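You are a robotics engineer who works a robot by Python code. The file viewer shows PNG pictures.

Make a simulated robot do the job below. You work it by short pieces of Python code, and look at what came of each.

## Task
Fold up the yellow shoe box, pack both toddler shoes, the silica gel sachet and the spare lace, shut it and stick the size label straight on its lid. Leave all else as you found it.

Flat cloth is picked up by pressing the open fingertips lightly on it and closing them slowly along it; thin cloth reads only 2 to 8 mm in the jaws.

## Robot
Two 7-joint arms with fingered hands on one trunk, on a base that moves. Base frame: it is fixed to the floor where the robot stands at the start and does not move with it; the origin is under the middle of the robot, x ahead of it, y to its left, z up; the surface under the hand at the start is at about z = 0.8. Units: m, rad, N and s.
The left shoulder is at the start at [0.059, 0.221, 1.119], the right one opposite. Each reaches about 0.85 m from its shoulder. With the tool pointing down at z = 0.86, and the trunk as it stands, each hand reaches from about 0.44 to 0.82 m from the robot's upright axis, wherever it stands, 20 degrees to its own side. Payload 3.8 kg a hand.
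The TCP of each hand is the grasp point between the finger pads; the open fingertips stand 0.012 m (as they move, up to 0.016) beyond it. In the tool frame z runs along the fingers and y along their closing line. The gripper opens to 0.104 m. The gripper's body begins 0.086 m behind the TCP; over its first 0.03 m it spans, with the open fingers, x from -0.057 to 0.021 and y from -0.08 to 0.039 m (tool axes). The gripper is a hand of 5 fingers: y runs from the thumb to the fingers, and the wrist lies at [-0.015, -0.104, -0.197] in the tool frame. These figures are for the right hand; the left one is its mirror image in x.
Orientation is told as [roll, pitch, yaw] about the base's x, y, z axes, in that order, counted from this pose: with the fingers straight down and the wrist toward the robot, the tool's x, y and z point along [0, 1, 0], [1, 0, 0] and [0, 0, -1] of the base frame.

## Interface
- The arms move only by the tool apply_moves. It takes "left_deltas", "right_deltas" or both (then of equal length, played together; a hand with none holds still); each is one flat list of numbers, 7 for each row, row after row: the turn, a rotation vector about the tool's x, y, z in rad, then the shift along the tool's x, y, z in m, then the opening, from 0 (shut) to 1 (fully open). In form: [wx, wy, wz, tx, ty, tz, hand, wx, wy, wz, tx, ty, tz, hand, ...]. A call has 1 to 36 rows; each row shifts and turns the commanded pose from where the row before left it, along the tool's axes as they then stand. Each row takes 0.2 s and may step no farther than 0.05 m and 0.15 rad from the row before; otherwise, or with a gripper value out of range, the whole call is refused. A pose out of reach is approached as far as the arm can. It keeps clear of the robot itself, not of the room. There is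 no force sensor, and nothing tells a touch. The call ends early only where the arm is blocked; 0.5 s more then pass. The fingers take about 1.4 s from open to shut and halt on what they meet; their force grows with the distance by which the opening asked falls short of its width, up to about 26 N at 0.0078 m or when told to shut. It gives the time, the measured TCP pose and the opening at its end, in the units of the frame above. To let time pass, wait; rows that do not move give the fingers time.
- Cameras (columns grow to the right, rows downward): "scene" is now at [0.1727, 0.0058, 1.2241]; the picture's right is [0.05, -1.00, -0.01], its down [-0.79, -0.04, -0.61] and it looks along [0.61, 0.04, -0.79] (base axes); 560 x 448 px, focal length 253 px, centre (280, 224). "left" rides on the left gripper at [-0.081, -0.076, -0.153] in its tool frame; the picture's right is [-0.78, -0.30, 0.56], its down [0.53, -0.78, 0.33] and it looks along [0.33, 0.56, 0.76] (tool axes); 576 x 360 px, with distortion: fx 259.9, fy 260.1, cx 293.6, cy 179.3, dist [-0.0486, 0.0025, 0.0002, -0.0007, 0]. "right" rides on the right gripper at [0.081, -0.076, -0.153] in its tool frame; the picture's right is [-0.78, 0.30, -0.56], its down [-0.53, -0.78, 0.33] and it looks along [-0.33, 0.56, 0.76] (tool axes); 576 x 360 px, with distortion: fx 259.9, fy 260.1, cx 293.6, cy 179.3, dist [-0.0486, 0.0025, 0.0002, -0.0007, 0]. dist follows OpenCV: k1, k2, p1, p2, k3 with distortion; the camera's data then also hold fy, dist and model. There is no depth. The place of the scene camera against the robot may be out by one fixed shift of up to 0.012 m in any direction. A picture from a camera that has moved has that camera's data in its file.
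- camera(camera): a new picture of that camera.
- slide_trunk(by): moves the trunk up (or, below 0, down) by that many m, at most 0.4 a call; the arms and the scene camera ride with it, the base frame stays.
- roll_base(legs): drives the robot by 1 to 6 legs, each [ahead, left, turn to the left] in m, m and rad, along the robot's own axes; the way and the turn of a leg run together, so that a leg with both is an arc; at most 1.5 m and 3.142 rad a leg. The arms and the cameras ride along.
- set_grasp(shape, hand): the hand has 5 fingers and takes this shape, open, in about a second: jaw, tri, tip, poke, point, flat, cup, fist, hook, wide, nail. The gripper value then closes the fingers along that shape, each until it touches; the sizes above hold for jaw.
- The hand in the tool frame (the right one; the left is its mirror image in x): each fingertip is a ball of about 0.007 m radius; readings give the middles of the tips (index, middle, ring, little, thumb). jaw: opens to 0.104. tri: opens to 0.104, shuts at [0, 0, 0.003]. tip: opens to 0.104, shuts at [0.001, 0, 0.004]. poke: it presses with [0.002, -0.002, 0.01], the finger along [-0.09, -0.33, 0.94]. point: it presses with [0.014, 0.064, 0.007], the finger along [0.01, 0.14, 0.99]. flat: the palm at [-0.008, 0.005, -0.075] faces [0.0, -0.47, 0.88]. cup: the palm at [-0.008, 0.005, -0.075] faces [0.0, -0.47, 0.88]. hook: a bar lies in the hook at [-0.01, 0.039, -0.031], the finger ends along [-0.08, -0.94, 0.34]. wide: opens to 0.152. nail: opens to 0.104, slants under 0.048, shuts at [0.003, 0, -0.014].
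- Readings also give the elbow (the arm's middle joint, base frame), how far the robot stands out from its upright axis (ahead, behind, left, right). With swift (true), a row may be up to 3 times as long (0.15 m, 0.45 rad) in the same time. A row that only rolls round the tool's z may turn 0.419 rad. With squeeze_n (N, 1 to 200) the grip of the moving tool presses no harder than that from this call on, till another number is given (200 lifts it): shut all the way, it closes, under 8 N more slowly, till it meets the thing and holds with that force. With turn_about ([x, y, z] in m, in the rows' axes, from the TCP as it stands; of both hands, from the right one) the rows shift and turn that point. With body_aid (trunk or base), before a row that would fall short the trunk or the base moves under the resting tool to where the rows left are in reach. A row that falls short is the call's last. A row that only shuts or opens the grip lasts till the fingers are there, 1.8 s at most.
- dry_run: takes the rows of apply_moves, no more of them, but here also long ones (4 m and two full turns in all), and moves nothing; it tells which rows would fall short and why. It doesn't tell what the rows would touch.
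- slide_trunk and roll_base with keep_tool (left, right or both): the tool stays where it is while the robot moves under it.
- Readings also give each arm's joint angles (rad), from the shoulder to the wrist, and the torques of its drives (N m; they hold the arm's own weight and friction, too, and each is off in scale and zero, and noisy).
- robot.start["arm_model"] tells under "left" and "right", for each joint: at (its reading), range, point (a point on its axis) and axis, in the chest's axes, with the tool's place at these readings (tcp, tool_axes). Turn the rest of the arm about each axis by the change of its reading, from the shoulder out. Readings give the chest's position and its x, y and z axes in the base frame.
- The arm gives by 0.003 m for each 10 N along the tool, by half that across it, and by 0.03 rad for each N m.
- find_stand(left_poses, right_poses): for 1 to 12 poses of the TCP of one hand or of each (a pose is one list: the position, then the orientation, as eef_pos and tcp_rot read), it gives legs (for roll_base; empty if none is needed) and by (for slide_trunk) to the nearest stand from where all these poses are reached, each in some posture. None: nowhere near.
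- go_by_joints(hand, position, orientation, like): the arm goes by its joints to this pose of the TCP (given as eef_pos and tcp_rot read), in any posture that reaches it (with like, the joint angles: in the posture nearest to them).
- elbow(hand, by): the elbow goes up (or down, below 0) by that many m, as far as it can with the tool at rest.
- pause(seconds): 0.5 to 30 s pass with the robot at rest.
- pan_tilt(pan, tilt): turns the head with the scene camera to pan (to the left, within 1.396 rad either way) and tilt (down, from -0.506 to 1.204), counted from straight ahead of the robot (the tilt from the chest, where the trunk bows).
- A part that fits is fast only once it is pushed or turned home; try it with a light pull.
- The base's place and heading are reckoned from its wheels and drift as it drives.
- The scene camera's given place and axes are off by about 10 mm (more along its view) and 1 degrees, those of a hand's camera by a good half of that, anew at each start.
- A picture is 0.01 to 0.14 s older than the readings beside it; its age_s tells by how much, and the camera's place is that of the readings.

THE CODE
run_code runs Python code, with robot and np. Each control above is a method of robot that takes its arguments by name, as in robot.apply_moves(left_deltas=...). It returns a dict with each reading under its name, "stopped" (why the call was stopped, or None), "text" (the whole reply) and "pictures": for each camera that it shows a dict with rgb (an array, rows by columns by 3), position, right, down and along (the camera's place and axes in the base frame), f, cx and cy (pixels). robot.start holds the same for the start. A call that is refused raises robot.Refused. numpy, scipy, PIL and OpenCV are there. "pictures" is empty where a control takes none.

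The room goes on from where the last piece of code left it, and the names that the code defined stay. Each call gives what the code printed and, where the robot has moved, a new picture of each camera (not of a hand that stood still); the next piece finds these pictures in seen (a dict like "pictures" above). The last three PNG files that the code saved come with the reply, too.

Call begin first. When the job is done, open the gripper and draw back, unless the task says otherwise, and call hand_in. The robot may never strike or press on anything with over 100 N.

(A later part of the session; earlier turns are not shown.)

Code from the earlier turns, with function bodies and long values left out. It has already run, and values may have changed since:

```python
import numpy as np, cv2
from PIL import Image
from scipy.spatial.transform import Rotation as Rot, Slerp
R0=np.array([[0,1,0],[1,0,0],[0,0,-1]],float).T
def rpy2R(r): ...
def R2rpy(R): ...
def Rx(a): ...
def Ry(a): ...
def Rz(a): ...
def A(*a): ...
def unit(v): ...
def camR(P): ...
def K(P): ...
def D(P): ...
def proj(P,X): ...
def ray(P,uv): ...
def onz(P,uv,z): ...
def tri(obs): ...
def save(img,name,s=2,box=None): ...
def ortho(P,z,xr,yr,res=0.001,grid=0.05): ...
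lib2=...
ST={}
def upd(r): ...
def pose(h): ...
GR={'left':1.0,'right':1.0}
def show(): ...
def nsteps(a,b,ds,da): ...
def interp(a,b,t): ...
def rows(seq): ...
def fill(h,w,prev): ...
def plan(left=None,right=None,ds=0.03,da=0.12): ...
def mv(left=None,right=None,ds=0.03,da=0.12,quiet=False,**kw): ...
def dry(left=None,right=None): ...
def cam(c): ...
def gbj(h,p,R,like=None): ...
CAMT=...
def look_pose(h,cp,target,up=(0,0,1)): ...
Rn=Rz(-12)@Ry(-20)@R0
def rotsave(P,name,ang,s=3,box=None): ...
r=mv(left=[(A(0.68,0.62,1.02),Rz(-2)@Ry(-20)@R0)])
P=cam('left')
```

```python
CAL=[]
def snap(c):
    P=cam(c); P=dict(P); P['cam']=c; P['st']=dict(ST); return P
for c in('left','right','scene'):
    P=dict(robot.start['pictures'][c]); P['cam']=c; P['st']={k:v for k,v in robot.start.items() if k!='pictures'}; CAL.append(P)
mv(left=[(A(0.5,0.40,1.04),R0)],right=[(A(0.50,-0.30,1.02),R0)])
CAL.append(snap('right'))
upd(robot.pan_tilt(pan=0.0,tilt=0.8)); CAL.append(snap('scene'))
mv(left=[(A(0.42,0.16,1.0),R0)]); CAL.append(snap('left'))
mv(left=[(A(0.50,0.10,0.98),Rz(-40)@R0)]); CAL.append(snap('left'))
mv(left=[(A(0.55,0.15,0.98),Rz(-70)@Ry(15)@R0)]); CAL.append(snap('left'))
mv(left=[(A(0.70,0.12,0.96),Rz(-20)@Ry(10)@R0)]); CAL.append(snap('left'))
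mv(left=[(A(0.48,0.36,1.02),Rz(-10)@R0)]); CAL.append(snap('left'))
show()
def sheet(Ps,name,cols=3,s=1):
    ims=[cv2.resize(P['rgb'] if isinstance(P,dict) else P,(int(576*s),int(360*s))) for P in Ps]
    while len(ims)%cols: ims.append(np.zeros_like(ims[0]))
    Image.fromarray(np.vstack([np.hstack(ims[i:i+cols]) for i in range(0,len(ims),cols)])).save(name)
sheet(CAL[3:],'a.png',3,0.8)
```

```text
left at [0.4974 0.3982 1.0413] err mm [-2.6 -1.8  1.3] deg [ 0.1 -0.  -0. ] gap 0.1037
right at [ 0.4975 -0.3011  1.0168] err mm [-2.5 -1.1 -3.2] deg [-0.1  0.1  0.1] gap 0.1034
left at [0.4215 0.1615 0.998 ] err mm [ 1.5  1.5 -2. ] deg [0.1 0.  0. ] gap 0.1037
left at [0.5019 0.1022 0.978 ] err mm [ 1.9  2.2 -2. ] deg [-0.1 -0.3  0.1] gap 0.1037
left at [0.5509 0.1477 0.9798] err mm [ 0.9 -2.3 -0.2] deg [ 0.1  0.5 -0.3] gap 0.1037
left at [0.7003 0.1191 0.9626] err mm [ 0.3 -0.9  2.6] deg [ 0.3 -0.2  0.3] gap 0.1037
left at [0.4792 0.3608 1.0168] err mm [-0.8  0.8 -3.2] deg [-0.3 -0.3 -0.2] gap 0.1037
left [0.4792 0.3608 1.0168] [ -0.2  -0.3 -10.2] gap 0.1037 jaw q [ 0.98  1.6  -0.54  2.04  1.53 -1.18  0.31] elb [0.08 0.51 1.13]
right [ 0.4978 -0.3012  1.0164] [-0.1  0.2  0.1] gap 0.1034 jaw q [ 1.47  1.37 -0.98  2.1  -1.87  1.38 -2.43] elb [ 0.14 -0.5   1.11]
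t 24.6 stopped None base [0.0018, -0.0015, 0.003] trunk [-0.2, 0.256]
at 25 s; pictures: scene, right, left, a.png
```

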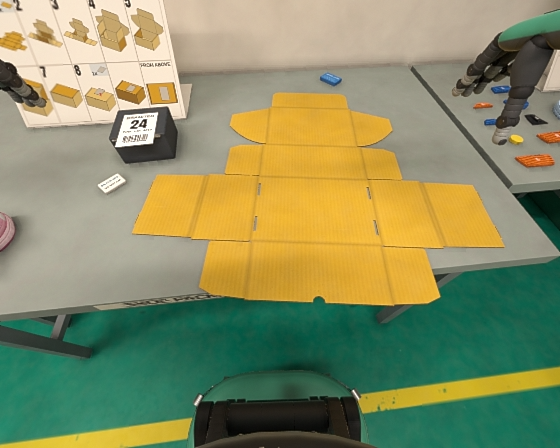

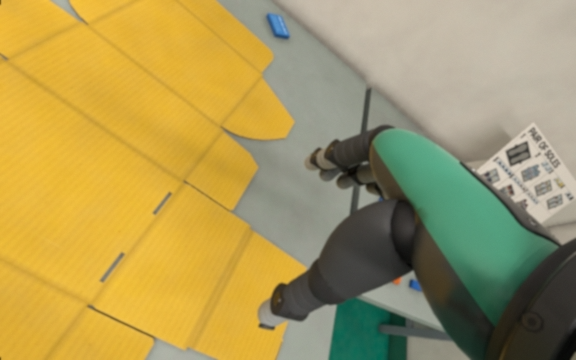

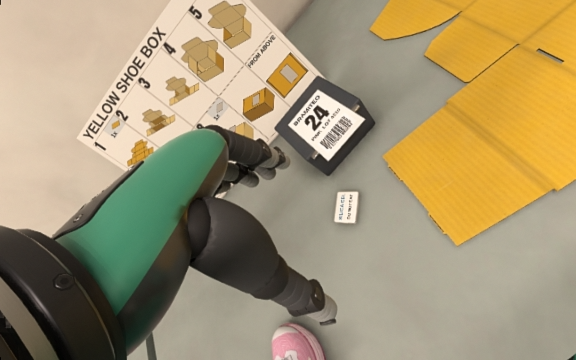

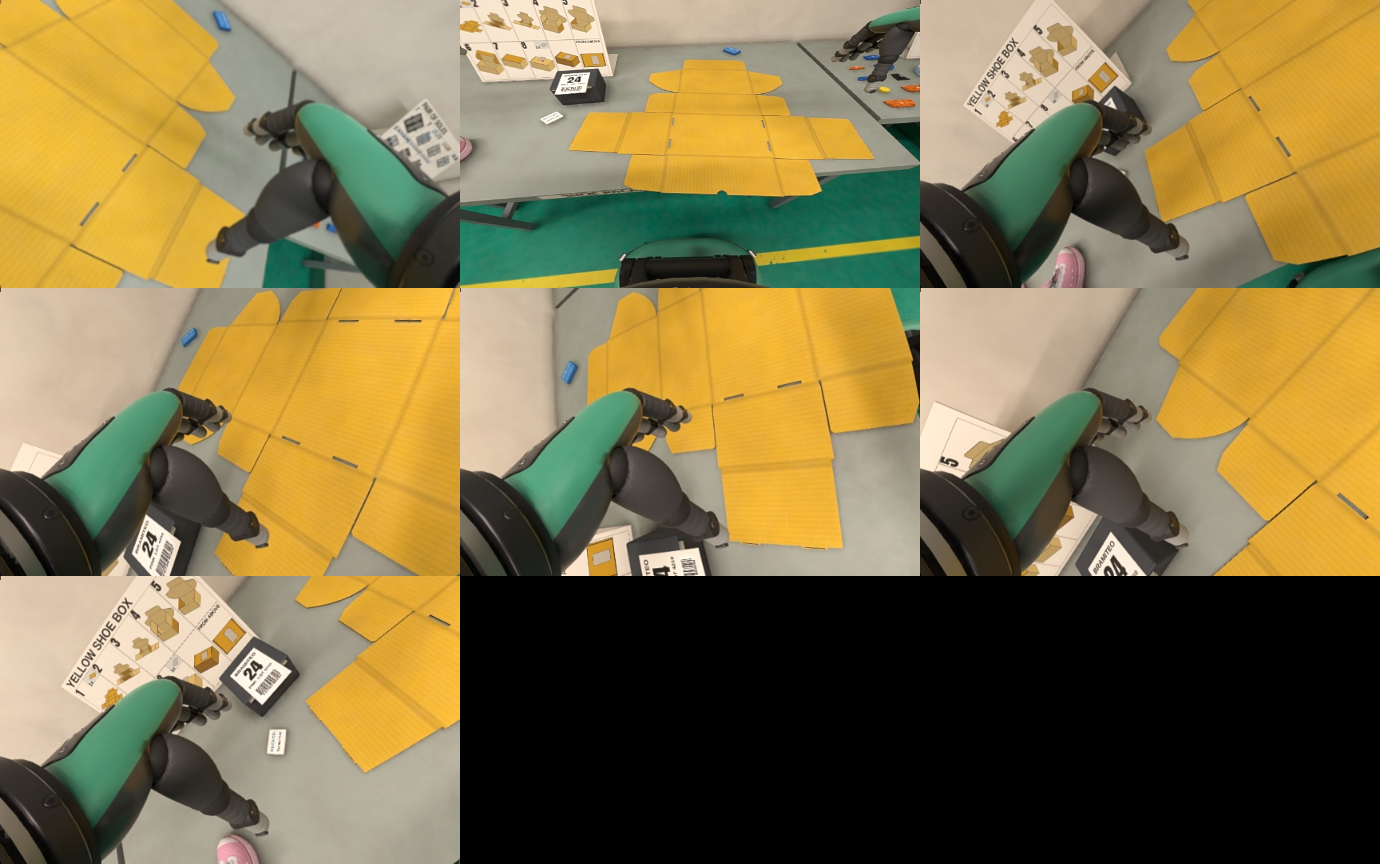

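```python
n0=len(CAL)
for pt in[(-0.3,0.95),(0.3,0.6),(0,1.1),(0.0,0.8)]:
    upd(robot.pan_tilt(pan=pt[0],tilt=pt[1])); CAL.append(snap('scene'))
mv(right=[(A(0.40,-0.22,1.0),R0)]); CAL.append(snap('right'))
mv(right=[(A(0.50,-0.30,0.98),Rz(40)@R0)]); CAL.append(snap('right'))
mv(right=[(A(0.55,-0.33,0.98),Rz(70)@Ry(15)@R0)]); CAL.append(snap('right'))
mv(right=[(A(0.72,-0.28,0.96),Rz(20)@Ry(10)@R0)]); CAL.append(snap('right'))
mv(right=[(A(0.60,-0.10,0.98),Rz(50)@Ry(10)@R0)]); CAL.append(snap('right'))
mv(right=[(A(0.50,-0.42,1.0),Rz(5)@R0)]); CAL.append(snap('right'))
show()
sheet(CAL[n0:],'a.png',4,0.6)
import pickle; pickle.dump(CAL,open('/workdir/cal.pkl','wb'))
```

```text
right at [ 0.4017 -0.2218  1.0043] err mm [ 1.7 -1.8  4.3] deg [-0.2 -0.1 -0.1] gap 0.1038
right at [ 0.4773 -0.2783  0.9818] err mm [-22.7  21.7   1.8] deg [  0.2  -0.1 -10.5] gap 0.1038
right at [ 0.477  -0.2783  0.9813] err mm [-73.   51.7   1.3] deg [ 11.7  -9.7 -40.4] gap 0.1038
right at [ 0.5661 -0.2755  0.974 ] err mm [-153.9    4.5   14. ] deg [ 2.5 -5.8  5.8] gap 0.1038
right at [ 0.5695 -0.258   0.9767] err mm [ -30.5 -158.    -3.3] deg [  3.5  -5.  -22.7] gap 0.1038
right at [ 0.5002 -0.4235  0.9994] err mm [ 0.2 -3.5 -0.6] deg [-0.   0.2  0.3] gap 0.1038
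left [0.4783 0.3607 1.0178] [ -0.2  -0.2 -10.1] gap 0.1037 jaw q [ 0.98  1.6  -0.54  2.04  1.53 -1.18  0.31] elb [0.08 0.51 1.13]
right [ 0.5002 -0.4235  0.9994] [0.  0.2 5.3] gap 0.1038 jaw q [ 1.86  1.58 -1.46  1.88 -1.64  1.16 -2.92] elb [ 0.08 -0.51  1.12]
t 36.8 stopped None base [0.0018, -0.0015, 0.003] trunk [-0.2, 0.256]
at 37 s; pictures: scene, right, a.png
```

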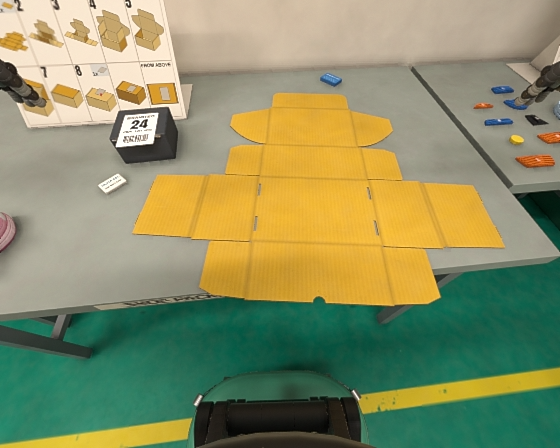

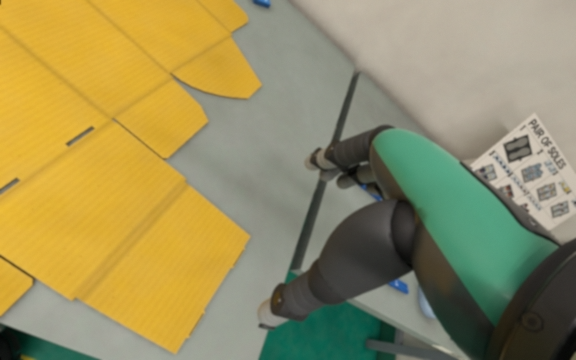

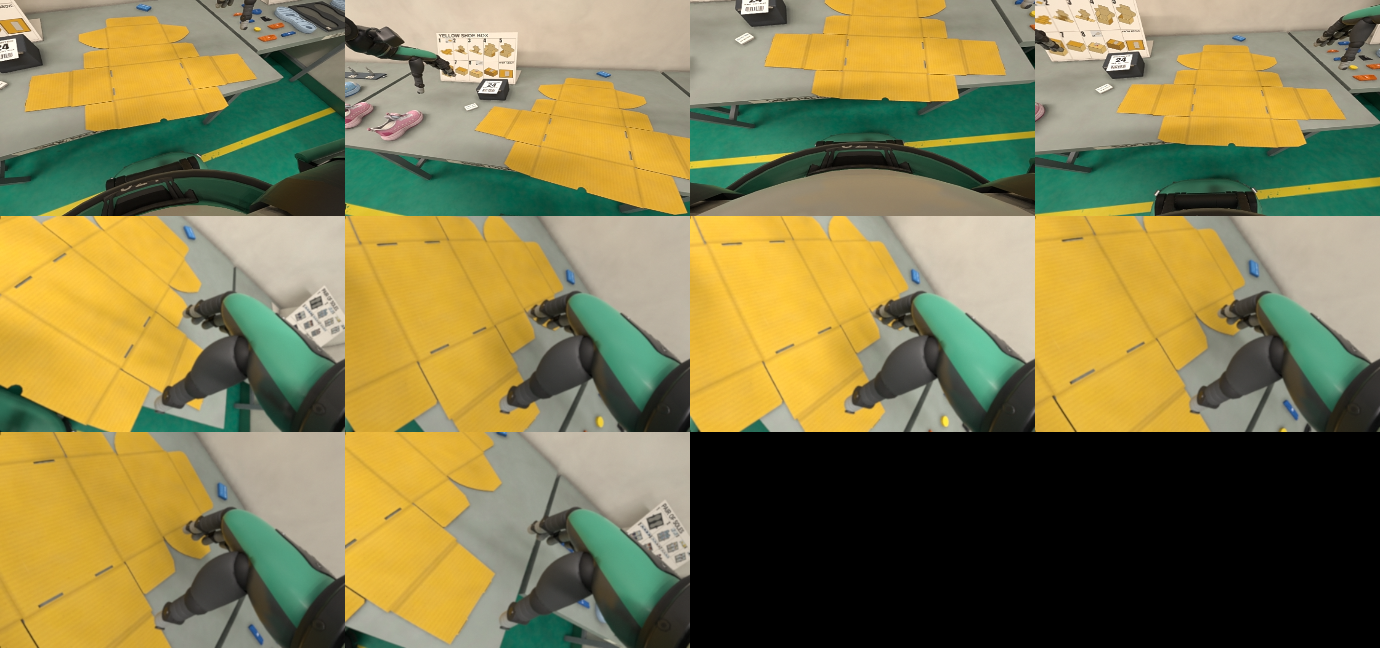

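```python
lib3=r'''
from scipy.optimize import least_squares
AM=robot.start['arm_model']
def chest(st=None):
    st=st or ST
    return np.array(st['chest position'],float),np.array(st['chest axes'],float).T
def fk(h,q,st=None,allp=False):
    m=AM[h]; Rr=np.eye(3); t=np.zeros(3); pts=[]
    for i in range(7):
        pt=np.array(m['point'][i]); pts.append(Rr@pt+t)
        Ri=Rot.from_rotvec(unit(m['axis'][i])*(q[i]-m['at'][i])).as_matrix()
        t=t+Rr@(pt-Ri@pt); Rr=Rr@Ri
    cp,cR=chest(st)
    p=cp+cR@(Rr@np.array(m['tcp'])+t); R=cR@Rr@np.array(m['tool_axes']).T
    if allp: return p,R,[cp+cR@x for x in pts]
    return p,R
def ik(h,p,R,q0=None,st=None,w=0.01):
    q0=np.array(ST[h+'_joint angles'] if q0 is None else q0,float); rg=np.array(AM[h]['range'])
    def f(q):
        pp,RR=fk(h,q,st); return np.r_[(pp-p),0.3*Rot.from_matrix(RR@R.T).as_rotvec(),w*0.1*(q-q0)]
    s=least_squares(f,np.clip(q0,rg[:,0]+0.031,rg[:,1]-0.031),bounds=(rg[:,0]+0.03,rg[:,1]-0.03))
    return s.x,float(np.linalg.norm(s.fun[:6]))
class Short(Exception): pass
_mv=mv
def mv(left=None,right=None,tol=0.012,**kw):
    seq=plan(left,right,3,3)
    r=_mv(left,right,**kw)
    for h in seq:
        p,R=pose(h)
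        if np.linalg.norm(p-seq[h][-1][0])>tol or np.linalg.norm(Rot.from_matrix(R@seq[h][-1][1].T).as_rotvec())>0.08*tol/0.012:
            print(r['text'][:300]); show(); raise Short(h)
    return r
'''
open('/workdir/lib3.py','w').write(lib3); exec(lib3)
for h in('left','right'):
    p,R=fk(h,ST[h+'_joint angles']); print(p-pose(h)[0],Rot.from_matrix(R@pose(h)[1].T).as_rotvec())
mv(right=[(A(0.52,-0.32,1.10),R0)])
q,e=ik('right',A(0.52,-0.32,1.10),R0,[1.2,1.3,-0.54,2.04,1.5,-1.18,0.3]); print(q,e)
gbj('right',A(0.52,-0.32,1.10),R0,like=q); show()
```

```text
[ 0.00030104  0.0017284  -0.00041044] [-0.00133387  0.00045515  0.00024923]
[-9.68233953e-05  1.68380285e-03  1.21932189e-03] [ 0.00041584 -0.0011937   0.00069981]
right at [ 0.5204 -0.3165  1.1001] err mm [0.4 3.5 0.1] deg [-0.1  0.  -0.2] gap 0.1038
[ 1.43768057  1.15981258 -0.67400911  1.87805153  1.25170515 -1.65993962
  0.54324789] 5.360332118539458e-06
right gbj at [ 0.5205 -0.3201  1.1   ] q [ 1.41  1.14 -0.63  1.88  1.24 -1.68  0.54] None
left [0.4793 0.3608 1.017 ] [ -0.2  -0.2 -10.1] gap 0.1037 jaw q [ 0.99  1.6  -0.54  2.04  1.53 -1.18  0.31] elb [0.08 0.51 1.13]
right [ 0.5205 -0.3201  1.1   ] [ 0.1 -0.1  0.2] gap 0.1038 jaw q [ 1.41  1.14 -0.63  1.88  1.24 -1.68  0.54] elb [ 0.2  -0.48  1.1 ]
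t 43.1 stopped None base [0.0018, -0.0015, 0.003] trunk [-0.2, 0.256]
at 43 s; pictures: scene, right
```

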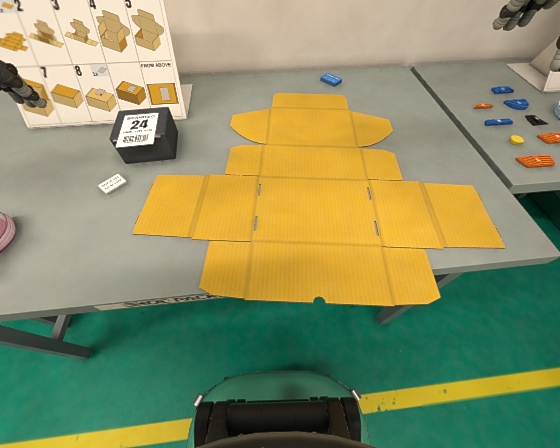

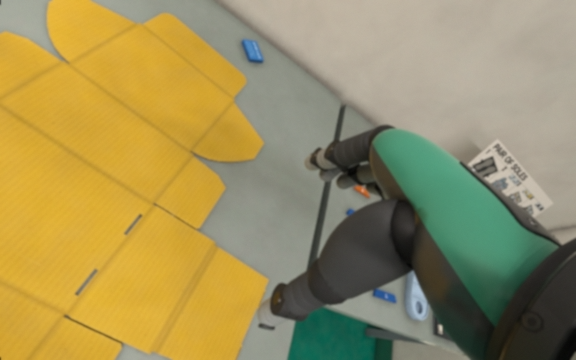

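```python
CAL.append(snap('right'))
mv(right=[(A(0.55,-0.33,0.98),Rz(70)@Ry(15)@R0)]); CAL.append(snap('right'))
mv(right=[(A(0.72,-0.28,0.96),Rz(20)@Ry(10)@R0)]); CAL.append(snap('right'))
mv(right=[(A(0.60,-0.10,0.98),Rz(60)@Ry(10)@R0)]); CAL.append(snap('right'))
mv(right=[(A(0.50,-0.38,1.02),Rz(10)@R0)]); CAL.append(snap('right'))
pickle.dump(CAL,open('/workdir/cal.pkl','wb'))
print([(i,P['cam']) for i,P in enumerate(CAL)])
save(ortho(CAL[4],0.803,(0.27,1.0),(-0.48,0.35),res=0.0006,grid=0.05),'a.png',1)
```

```text
right at [ 0.5508 -0.3295  0.9796] err mm [ 0.8  0.5 -0.4] deg [ 0.1  0.2 -0.3] gap 0.1038
right at [ 0.7156 -0.278   0.9586] err mm [-4.4  2.  -1.4] deg [-0.1 -0.1 -0.2] gap 0.1038
right at [ 0.602  -0.1044  0.9805] err mm [ 2.  -4.4  0.5] deg [0.1 0.  0.2] gap 0.1038
right at [ 0.4983 -0.3749  1.022 ] err mm [-1.7  5.1  2. ] deg [-0.  -0.1  0.1] gap 0.1038
[(0, 'left'), (1, 'right'), (2, 'scene'), (3, 'right'), (4, 'scene'), (5, 'left'), (6, 'left'), (7, 'left'), (8, 'left'), (9, 'left'), (10, 'scene'), (11, 'scene'), (12, 'scene'), (13, 'scene'), (14, 'right'), (15, 'right'), (16, 'right'), (17, 'right'), (18, 'right'), (19, 'right'), (20, 'right'), (21, 'right'), (22, 'right'), (23, 'right'), (24, 'right')]
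at 53 s; pictures: scene, right, a.png
```

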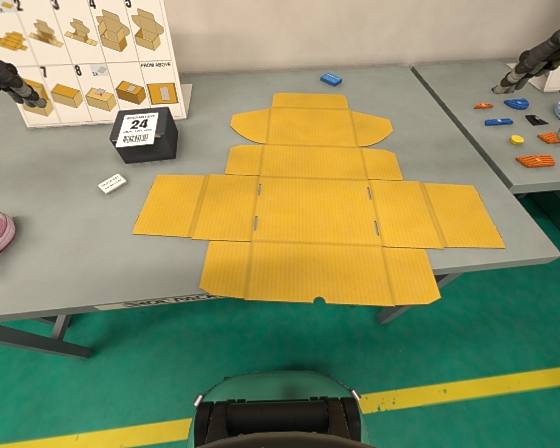

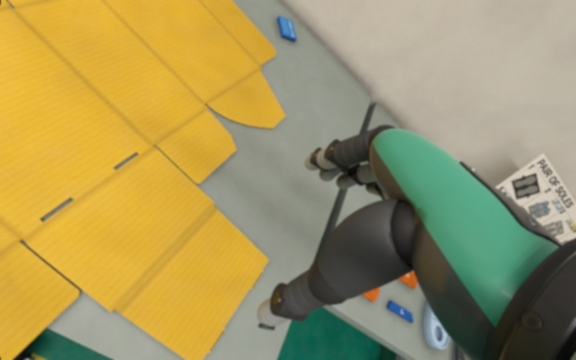

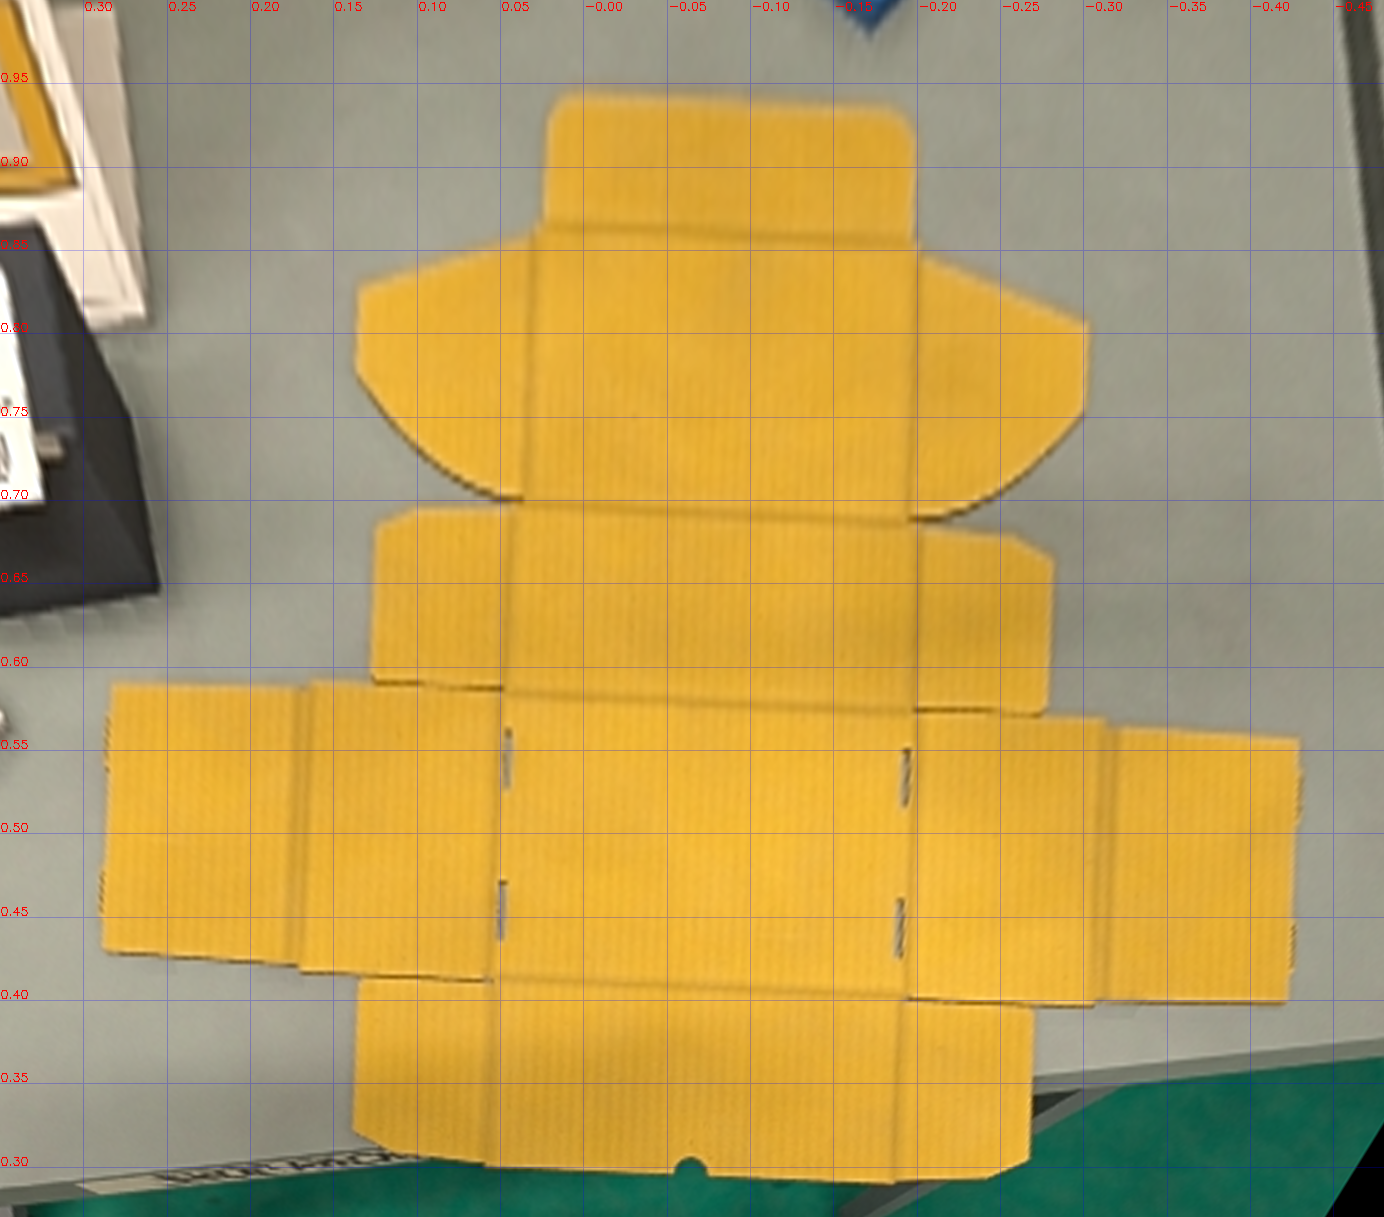

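```python
lib4=r'''
from scipy.ndimage import map_coordinates
def corr(P,c=None):
    c=c or P['cam']; x=CC[c]
    Rc=camR(P); Q=dict(P)
    Q['position']=np.array(P['position'])+Rc@x[:3]
    if c=='scene': Q['position']=Q['position']+x[6:9]
    Rn=Rc@Rot.from_rotvec(x[3:6]).as_matrix()
    Q['right'],Q['down'],Q['along']=Rn.T
    return Q
def yel(P):
    im=P['rgb'].astype(np.float32)
    return (0.5*(im[...,0]+im[...,1])-im[...,2])
'''
open('/workdir/lib4.py','w').write(lib4); exec(lib4)
names='W L2 H Hb ear earH earS sideO sideI sideW sideIW lidW lidL dust tuck tuckL d1 d2'.split()
d0=dict(W=0.086,L2=0.1245,H=0.113,Hb=0.113,ear=0.080,earH=0.110,earS=0,sideO=0.115,sideI=0.236,sideW=0.087,sideIW=0.081,lidW=0.166,lidL=0.115,dust=0.103,tuck=0.082,tuckL=0.11,d1=0.035,d2=0.085)
def segs(d):
    W=d['W'];L=d['L2'];H=d['H'];S=[]
    b=W+d['Hb']; t=b+d['lidW']
    for s in(1,-1):
        e=L+d['ear']
        SS=[((-W-H,0.02),(-W-H,L-0.01),(-1,0)),
         ((-W-H+0.025,e),(-W-0.012,e),(0,1)),
         ((W+0.012,e),(b-0.03,e),(0,1)),
         ((-d['sideW'],e+0.006),(-d['sideW'],L+d['sideO']-0.008),(-1,0)),
         ((d['sideW'],e+0.006),(d['sideW'],L+d['sideO']-0.008),(1,0)),
         ((-d['sideIW'],L+d['sideO']+0.015),(-d['sideIW'],L+d['sideI']-0.006),(-1,0)),
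         ((d['sideIW'],L+d['sideO']+0.015),(d['sideIW'],L+d['sideI']-0.006),(1,0)),
         ((-0.022,L+d['sideI']),(0.022,L+d['sideI']),(0,1)),
         ((-0.077,L+d['sideI']),(-0.068,L+d['sideI']),(0,1)),
         ((0.068,L+d['sideI']),(0.077,L+d['sideI']),(0,1)),
         ((t-0.08,d['lidL']+d['dust']),(t-0.048,d['lidL']+d['dust']),(0,1)),
         ((t+0.012,d['tuckL']),(t+d['tuck']-0.025,d['tuckL']),(0,1)),
         ((t+d['tuck'],0.0),(t+d['tuck'],d['tuckL']-0.025),(1,0)),
         ((W+d['earH'],L+0.03),(W+d['earH'],L+0.05),(1,0)),
         ((t-0.004-d['d1']*0.15,d['lidL']+0.15*0.103),(t-0.004-d['d1']*0.9,d['lidL']+0.9*0.103),(0.94,0.33))]
        for a,b_,n in SS: S.append((A(a[0],s*a[1]),A(b_[0],s*b_[1]),A(n[0],s*n[1])))
    return S
def samples(d):
    pts=[];ns=[]
    for (a,b,n),(a0,b0,_) in zip(segs(d),segs(d0)):
        m=max(2,int(np.linalg.norm(b0-a0)/0.006))
        for t in np.linspace(0,1,m): pts.append(a+(b-a)*t); ns.append(n)
    return np.array(pts),np.array(ns)
def toW(B,uv):
    c,s=np.cos(B[3]),np.sin(B[3]); uv=np.atleast_2d(uv)
    return np.c_[B[0]+c*uv[:,0]-s*uv[:,1],B[1]+s*uv[:,0]+c*uv[:,1],np.full(len(uv),B[2])]
def toB(B,X):
    c,s=np.cos(B[3]),np.sin(B[3]); X=np.atleast_2d(X)-B[:3]
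    return np.c_[c*X[:,0]+s*X[:,1],-s*X[:,0]+c*X[:,1]]
def detect(P,B,d,rng):
    pts,ns=samples(d); Y=yel(P); g=P['rgb'].astype(np.float32)
    ts=np.linspace(-rng,rng,81); out=[]
    for i,(p,n) in enumerate(zip(pts,ns)):
        uv=proj(P,toW(B,p+ts[:,None]*n))
        if uv.min()<4 or uv[:,0].max()>Y.shape[1]-4 or uv[:,1].max()>Y.shape[0]-4: continue
        y=map_coordinates(Y,[uv[:,1],uv[:,0]],order=1)
        if y[:6].min()<100 or y[-6:].max()>45: continue
        o=np.array([map_coordinates(g[...,k],[uv[-6:,1],uv[-6:,0]],order=1).mean() for k in range(3)])
        if o[1]<100 or o[0]<100: 
            if not (i<16 or (len(pts)//2<=i<len(pts)//2+16)) or o[1]<60 or o[0]>50: continue
        th=(y[:6].mean()+y[-6:].mean())/2
        k=np.where((y[:-1]>=th)&(y[1:]<th))[0]
        if len(k)!=1: continue
        k=k[0]; f=(y[k]-th)/(y[k]-y[k+1]); out.append((i,*(uv[k]+(uv[k+1]-uv[k])*f)))
    return np.array(out)
CC={'left':np.zeros(6),'right':np.zeros(6),'scene':np.zeros(9)}
CC['scene'][6:9]=[0.005,-0.024,0]
B=A(0.497,-0.095,0.803,np.radians(-3.0)); d=dict(d0)
def pack(): return np.r_[B,[d[n] for n in names],CC['left'],CC['right'],CC['scene']]
def unpack(x):
    global B
    B=x[:4].copy(); k=4
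    for n in names: d[n]=x[k]; k+=1
    CC['left']=x[k:k+6];CC['right']=x[k+6:k+12];CC['scene']=x[k+12:k+21]
for it,rng in enumerate([0.022,0.015,0.01,0.008,0.008]):
    OB=[detect(corr(P),B,d,rng) for P in CAL]
    def f(x,rep=False):
        unpack(x); pts,ns=samples(d); res=[]
        for P,o in zip(CAL,OB):
            if len(o)<5: continue
            Q=corr(P); X=onz(Q,o[:,1:],B[2]); i=o[:,0].astype(int)
            e=((toB(B,X)-pts[i])*ns[i]).sum(1)
            res.append(e/0.001*0.3)
            if rep: print(P['cam'],len(e),round(float(np.sqrt((e**2).mean())*1000),2),end=' | ')
        pr=[CC['left']/A(.004,.004,.006,.01,.01,.01),CC['right']/A(.004,.004,.006,.01,.01,.01),CC['scene']/A(.01,.01,.015,.017,.017,.017,.007,.007,.007),[(d[n]-d0[n])/0.005 for n in names]]
        return np.concatenate(res+pr)
    s=least_squares(f,pack(),loss='soft_l1',x_scale=0.01); f(s.x,it==4)
print(); print(B,{k:round(v,4) for k,v in d.items()}); print({k:np.round(v,4) for k,v in CC.items()})
```

```text
left 75 0.99 | right 87 0.57 | scene 247 0.44 | right 85 0.62 | scene 252 0.43 | left 97 0.57 | left 53 1.34 | left 126 0.78 | left 64 0.76 | left 72 0.68 | scene 253 0.42 | scene 210 0.36 | scene 179 0.51 | scene 252 0.43 | right 100 0.96 | right 56 1.37 | right 93 0.6 | right 77 0.96 | right 84 0.76 | right 91 0.72 | right 115 0.51 | right 108 0.61 | right 66 0.84 | right 73 0.94 | right 104 1.07 | 
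[ 0.49282761 -0.08613888  0.80478222 -0.06598441] {'W': np.float64(0.0876), 'L2': np.float64(0.1262), 'H': np.float64(0.1145), 'Hb': np.float64(0.1141), 'ear': np.float64(0.081), 'earH': np.float64(0.109), 'earS': np.float64(0.0), 'sideO': np.float64(0.115), 'sideI': np.float64(0.2366), 'sideW': np.float64(0.088), 'sideIW': np.float64(0.0823), 'lidW': np.float64(0.1671), 'lidL': np.float64(0.1175), 'dust': np.float64(0.1052), 'tuck': np.float64(0.0824), 'tuckL': np.float64(0.1122), 'd1': np.float64(0.0371), 'd2': np.float64(0.085)}
{'left': array([ 0.002 ,  0.0009, -0.0054, -0.0084, -0.0174, -0.0016]), 'right': array([-0.0023,  0.0008, -0.0012, -0.0004, -0.0058, -0.0008]), 'scene': array([-0.0028, -0.0031, -0.0136, -0.004 ,  0.0205,  0.0176,  0.0022,
       -0.0039, -0.0026])}
at 53 s; pictures: none, as the robot has not moved
```

```python
pickle.dump((CC,B,d),open('/workdir/cc.pkl','wb'))
B0=B.copy()
def orthoB(P,B,ur,vr,res=0.0005,z=None,grid=0.02):
    us=np.arange(ur[1],ur[0],-res); vs=np.arange(vr[1],vr[0],-res)
    U,V=np.meshgrid(us,vs,indexing='ij'); X=toW(B,np.c_[U.ravel(),V.ravel()])
    if z is not None: X[:,2]=z
    uv=proj(P,X).astype(np.float32)
    im=cv2.remap(P['rgb'],uv[:,0].reshape(U.shape),uv[:,1].reshape(U.shape),cv2.INTER_CUBIC)
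    if grid:
        ov=im.copy()
        for x in np.arange(np.ceil(ur[0]/grid)*grid,ur[1],grid):
            r=int(round((ur[1]-x)/res)); cv2.line(ov,(0,r),(im.shape[1],r),(0,0,255),1)
            for I in(im,ov): cv2.putText(I,'%d'%round(x*1000),(0,r-2),0,0.4,(255,0,0),1)
        for y in np.arange(np.ceil(vr[0]/grid)*grid,vr[1],grid):
            c=int(round((vr[1]-y)/res)); cv2.line(ov,(c,0),(c,im.shape[0]),(0,0,255),1)
            for I in(im,ov): cv2.putText(I,'%d'%round(y*1000),(c+1,10),0,0.4,(255,0,0),1)
        im=cv2.addWeighted(im,0.85,ov,0.15,0)
    return im
save(orthoB(corr(CAL[7]),B,(-0.12,0.12),(0.08,0.39),res=0.00025,grid=0.01*2),'a.png',1)
save(orthoB(corr(CAL[4]),B,(-0.24,0.60),(-0.5,0.55),res=0.0008,grid=0.05),'b.png',1)
```

```text
at 53 s; pictures: a.png, b.png
```

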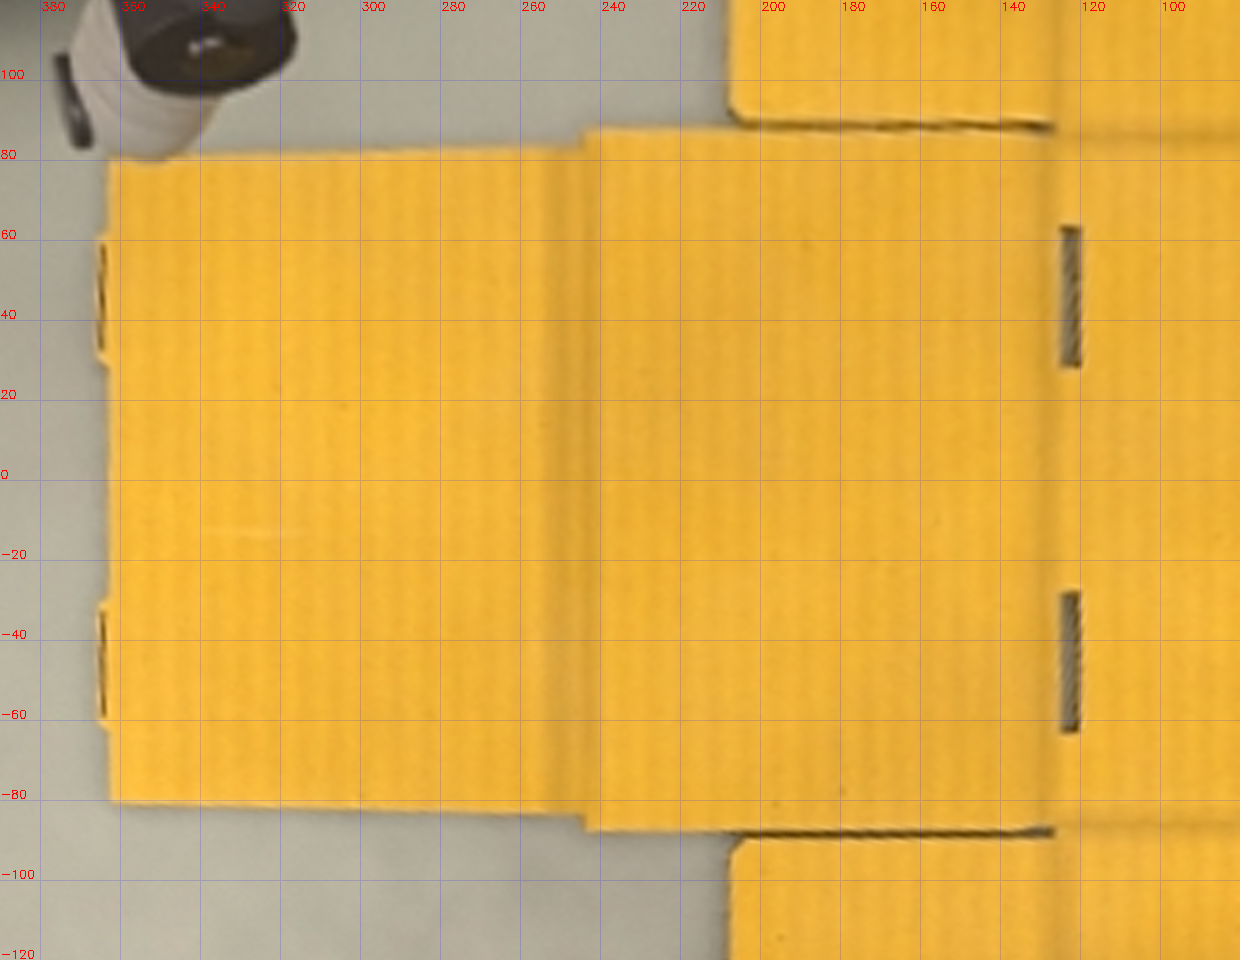

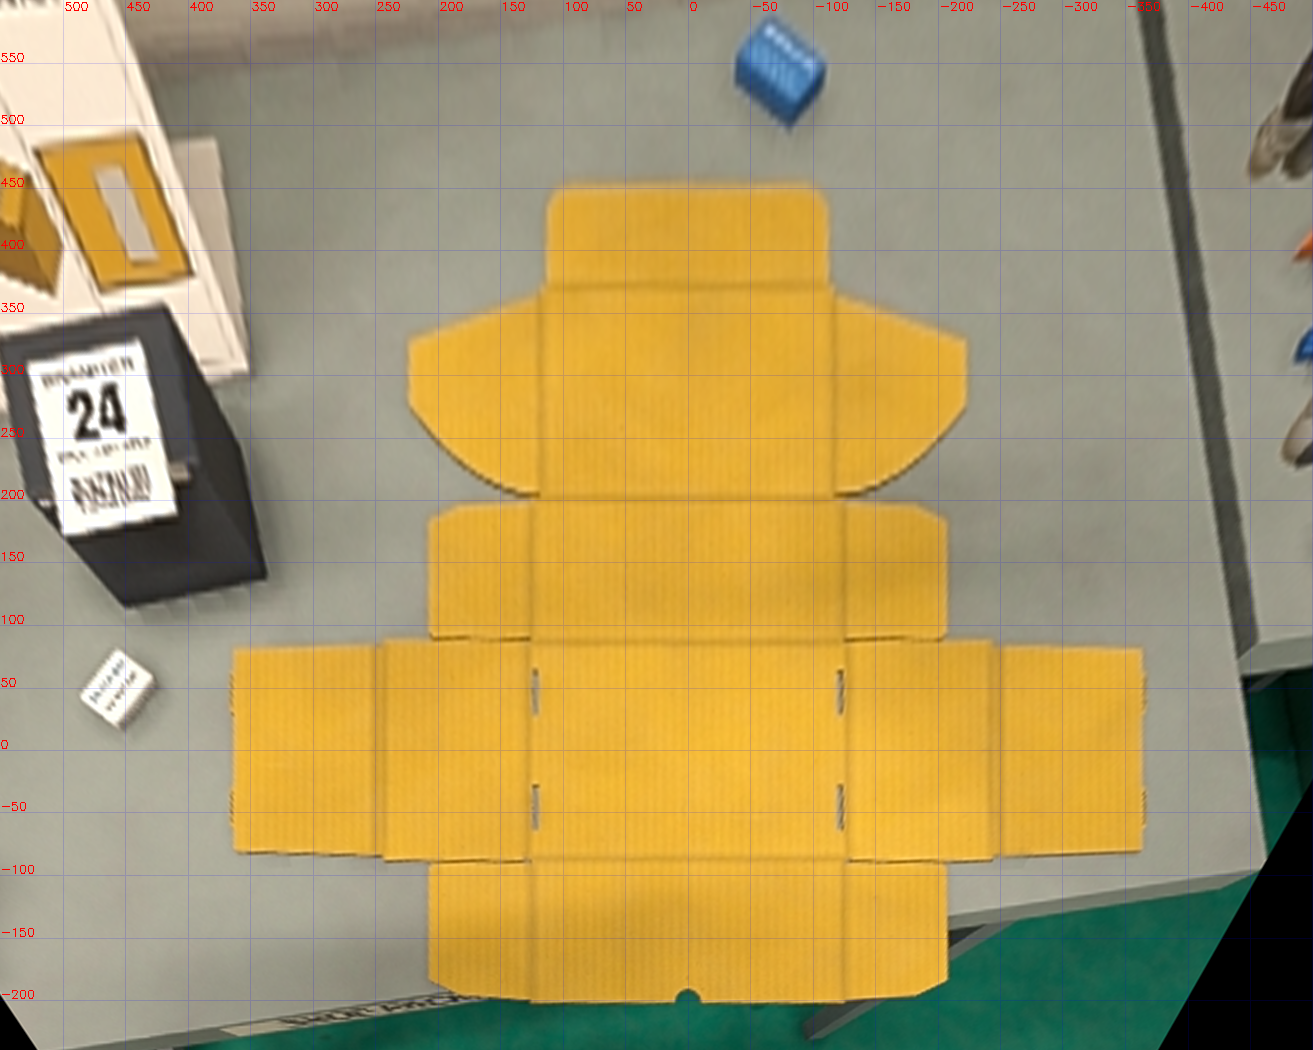

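```python
def orthoF(P,o,ex,ey,xr,yr,res=0.0004,grid=0.02):
    # picture of the plane o+a*ex+b*ey ; a to the right, b downward
    a=np.arange(xr[0],xr[1],res); b=np.arange(yr[0],yr[1],res)
    Aa,Bb=np.meshgrid(a,b); X=o+Aa.reshape(-1,1)*ex+Bb.reshape(-1,1)*ey
    uv=proj(P,X).astype(np.float32)
    im=cv2.remap(P['rgb'],uv[:,0].reshape(Aa.shape),uv[:,1].reshape(Aa.shape),cv2.INTER_CUBIC)
    if grid:
        ov=im.copy()
        for x in np.arange(np.ceil(xr[0]/grid)*grid,xr[1],grid):
            c=int(round((x-xr[0])/res)); cv2.line(ov,(c,0),(c,im.shape[0]),(0,0,255),1)
            for I in(im,ov): cv2.putText(I,'%d'%round(x*1000),(c+1,10),0,0.35,(255,0,0),1)
        for y in np.arange(np.ceil(yr[0]/grid)*grid,yr[1],grid):
            r=int(round((y-yr[0])/res)); cv2.line(ov,(0,r),(im.shape[1],r),(0,0,255),1)
            for I in(im,ov): cv2.putText(I,'%d'%round(y*1000),(0,r-2),0,0.35,(255,0,0),1)
        im=cv2.addWeighted(im,0.8,ov,0.2,0)
    return im
def csnap(c): return corr(snap(c))
def tips(h):
    p,R=pose(h); return p+np.array(ST[h+'_fingertips'])@R.T
def shape(h,s):
    upd(robot.set_grasp(shape=s,hand=h)); GR[h]=1.0
def grip(h,g,**kw):
    r=upd(robot.apply_moves(**{h+'_deltas':[0,0,0,0,0,0,float(g)]},**kw)); GR[h]=g; return r
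def tile(ims,name,cols):
    ims=list(ims)
    while len(ims)%cols: ims.append(np.zeros_like(ims[0]))
    Image.fromarray(np.vstack([np.hstack(ims[i:i+cols]) for i in range(0,len(ims),cols)])).save(name)
upd(robot.pan_tilt(pan=0.0,tilt=0.3))
Rv=Ry(20)@Rz(90)@R0
print(ik('right',A(0.43,0.04,1.04),Rv))
dry(right=[(A(0.43,0.04,1.04),Rv)])
```

```text
(array([ 1.43589022,  0.30079633, -0.85641151,  1.5256    ,  1.779292  ,
       -1.67646161, -0.24259773]), 9.934700551322287e-06)
every row is in reach
right fingertips at the last pose, as now bent (base frame): [[0.427, 0.095, 1.038], [0.442, 0.095, 1.032], [0.46, 0.095, 1.029], [0.48, 0.093, 1.042], [0.433, -0.022, 1.037]]
at 54 s; pictures: scene
```

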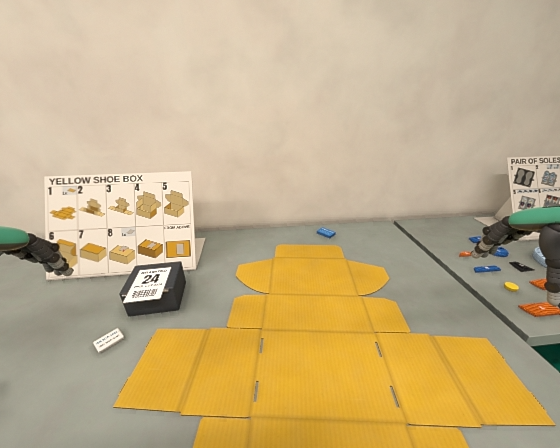

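```python
mv(right=[(A(0.43,0.04,1.06),Rv)])
ims=[];SH={}
def side(h,txt,P=None):
    P=P or csnap('scene'); p,R=pose(h)
    im=orthoF(P,p,-R[:,1],R[:,2],(-0.125,0.125),(-0.22,0.03),res=0.0007)
    for t in ST[h+'_fingertips']:
        uv=proj(P,p+R@np.array(t)); dd=ray(P,uv)[0]; s=((p-P['position'])@R[:,0])/(dd@R[:,0]); X=R.T@(P['position']+s*dd-p)
        cv2.circle(im,(int((-X[1]+0.125)/0.0007),int((X[2]+0.22)/0.0007)),2,(255,0,0),-1)
    cv2.putText(im,txt,(30,35),0,0.6,(255,0,255),2)
    SH[txt]=np.array(ST[h+'_fingertips']); print(txt,ST[h+'_finger_gap'],ST[h+'_fingertips'])
    return im
ims.append(side('right','jaw1'))
grip('right',0.5); ims.append(side('right','jaw.5'))
grip('right',0.0); ims.append(side('right','jaw0'))
shape('right','nail'); ims.append(side('right','nail1'))
grip('right',0.4); ims.append(side('right','nail.4'))
grip('right',0.0); ims.append(side('right','nail0'))
for s in['poke','point','flat','hook','wide','tip']:
    shape('right',s); ims.append(side('right',s))
tile(ims,'a.png',4)
```

```text
right at [0.4335 0.0352 1.0566] err mm [ 3.5 -4.8 -3.4] deg [-0.   0.3  0.1] gap 0.1038
jaw1 0.1038 [[0.0054, 0.0585, 0.003], [-0.0115, 0.0589, 0.0042], [-0.0278, 0.0593, 0.0006], [-0.0425, 0.057, -0.0192], [-0.0005, -0.0599, 0.002]]
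jaw.5 0.0518 [[0.0056, 0.0336, 0.0043], [-0.011, 0.0328, 0.004], [-0.0265, 0.0339, 0.0001], [-0.0422, 0.0355, -0.0126], [0.0003, -0.0341, 0.0031]]
jaw0 0.0001 [[0.0065, 0.0044, 0.0048], [-0.0105, 0.0045, 0.004], [-0.0275, 0.0042, 0.0006], [-0.0426, 0.0056, -0.0119], [0.0001, -0.0074, 0.0035]]
nail1 0.0924 [[0.0011, 0.0564, 0.0028], [-0.0092, -0.0062, -0.044], [-0.0248, -0.0078, -0.0548], [-0.0362, -0.0091, -0.0577], [0.0005, -0.0546, 0.0025]]
nail.4 0.0415 [[0.0008, 0.0285, -0.0131], [-0.0095, -0.0037, -0.0467], [-0.0258, -0.0067, -0.0548], [-0.037, -0.0078, -0.0613], [0.0008, -0.0289, -0.0147]]
nail0 0.0003 [[0.0039, 0.0051, -0.0138], [-0.0095, -0.0037, -0.0467], [-0.0258, -0.0067, -0.0548], [-0.037, -0.0078, -0.0613], [0.0015, -0.0069, -0.0157]]
poke 0.0003 [[0.0014, 0.002, 0.0045], [-0.0095, -0.0034, -0.0431], [-0.0247, -0.0066, -0.0501], [-0.0385, -0.0089, -0.0577], [0.0117, -0.0012, -0.0372]]
point 0.0003 [[0.0145, 0.0648, -0.0009], [-0.0101, -0.0078, -0.0547], [-0.0261, -0.0102, -0.0569], [-0.0377, -0.0104, -0.0625], [0.0187, 0.0331, -0.0257]]
flat 0.0959 [[0.0121, 0.094, -0.0214], [-0.0107, 0.102, -0.0147], [-0.0313, 0.0888, -0.0152], [-0.0561, 0.0672, -0.0294], [0.0399, 0.057, -0.0468]]
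hook 0.04 [[0.0081, 0.0358, -0.0147], [-0.0102, 0.041, -0.0083], [-0.0283, 0.0339, -0.0147], [-0.0467, 0.0252, -0.0296], [0.0493, 0.0478, -0.042]]
wide 0.1274 [[0.0062, 0.081, -0.0147], [-0.0112, 0.0818, -0.0121], [-0.0273, 0.0801, -0.0137], [-0.0453, 0.0742, -0.0345], [0.0065, -0.0767, -0.0101]]
tip 0.091 [[-0.0003, 0.0589, 0.002], [-0.0089, -0.0032, -0.0433], [-0.0252, -0.0062, -0.0503], [-0.037, -0.0083, -0.0568], [0.002, -0.0588, 0.001]]
at 73 s; pictures: scene, right, a.png
```

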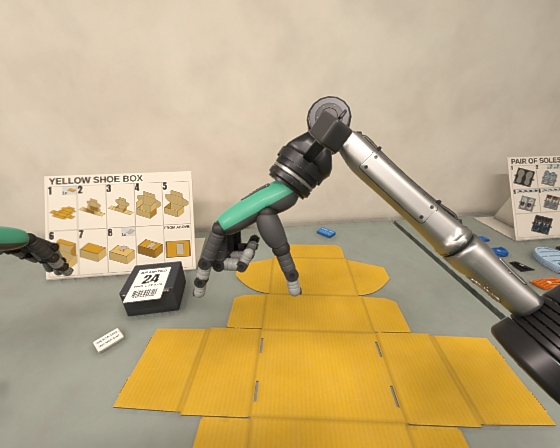

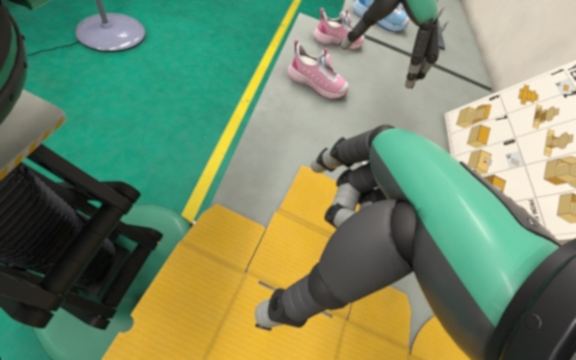

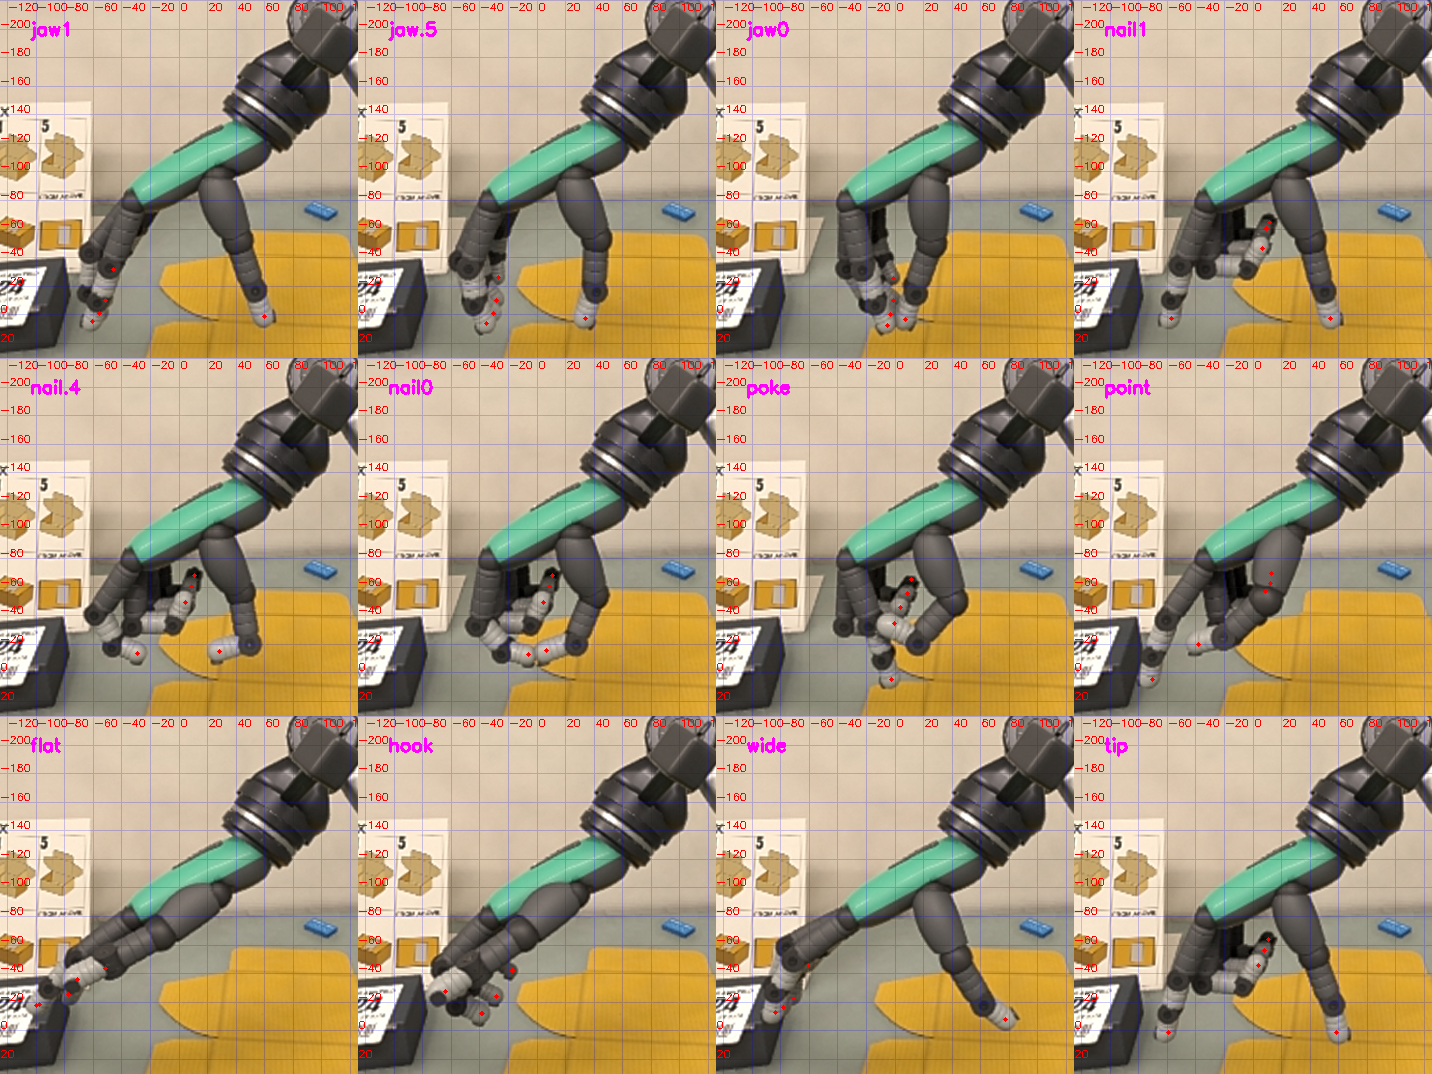

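```python
shape('right','poke'); GR['right']=0
upd(robot.pan_tilt(pan=-0.1,tilt=0.8))
mv(right=[(A(0.50,-0.12,0.95),Rz(70)@R0,0)])
def raw(h,row,n=1,**kw):
    r=upd(robot.apply_moves(**{h+'_deltas':[float(x) for x in row]*n},**kw)); return r
for i in range(3): raw('right',[0,0,0,0,0,0,0]); print(ST['right_eef_pos'],ST['time'])
for i in range(8): raw('right',[0,0,0,0,0,0.001,0]); print(ST['right_eef_pos'],ST['time'])
for i in range(3):
    raw('right',[0,0,0,0,0.04,0,0],2); print(ST['right_eef_pos'],ST['time'])
    raw('right',[0,0,0,0,-0.04,0,0],2); print(ST['right_eef_pos'],ST['time'])
upd(robot.pause(seconds=1));print(ST['right_eef_pos'],ST['time'])
```

```text
right at [ 0.5016 -0.1165  0.9538] err mm [1.6 3.5 3.8] deg [-0.4 -0.1 -0. ] gap 0.0
[0.5016, -0.1165, 0.9538] 81.5
[0.5015, -0.1165, 0.9538] 81.8
[0.5015, -0.1165, 0.9538] 82.1
[0.4999, -0.1193, 0.9508] 82.6
[0.4999, -0.1182, 0.9508] 83.1
[0.4999, -0.1182, 0.9508] 83.4
[0.4987, -0.1182, 0.9503] 83.8
[0.4985, -0.1176, 0.9479] 84.3
[0.4986, -0.1188, 0.9462] 85.0
[0.4978, -0.1173, 0.9458] 85.5
[0.4978, -0.1177, 0.9438] 86.1
[0.5271, -0.0437, 0.9438] 87.0
[0.4977, -0.1171, 0.9466] 87.8
[0.524, -0.0402, 0.9433] 88.6
[0.4989, -0.1156, 0.9442] 89.5
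[0.5241, -0.0402, 0.9428] 90.4
[0.4965, -0.1192, 0.9405] 91.3
[0.4977, -0.1196, 0.9415] 92.3
at 92 s; pictures: scene, right
```

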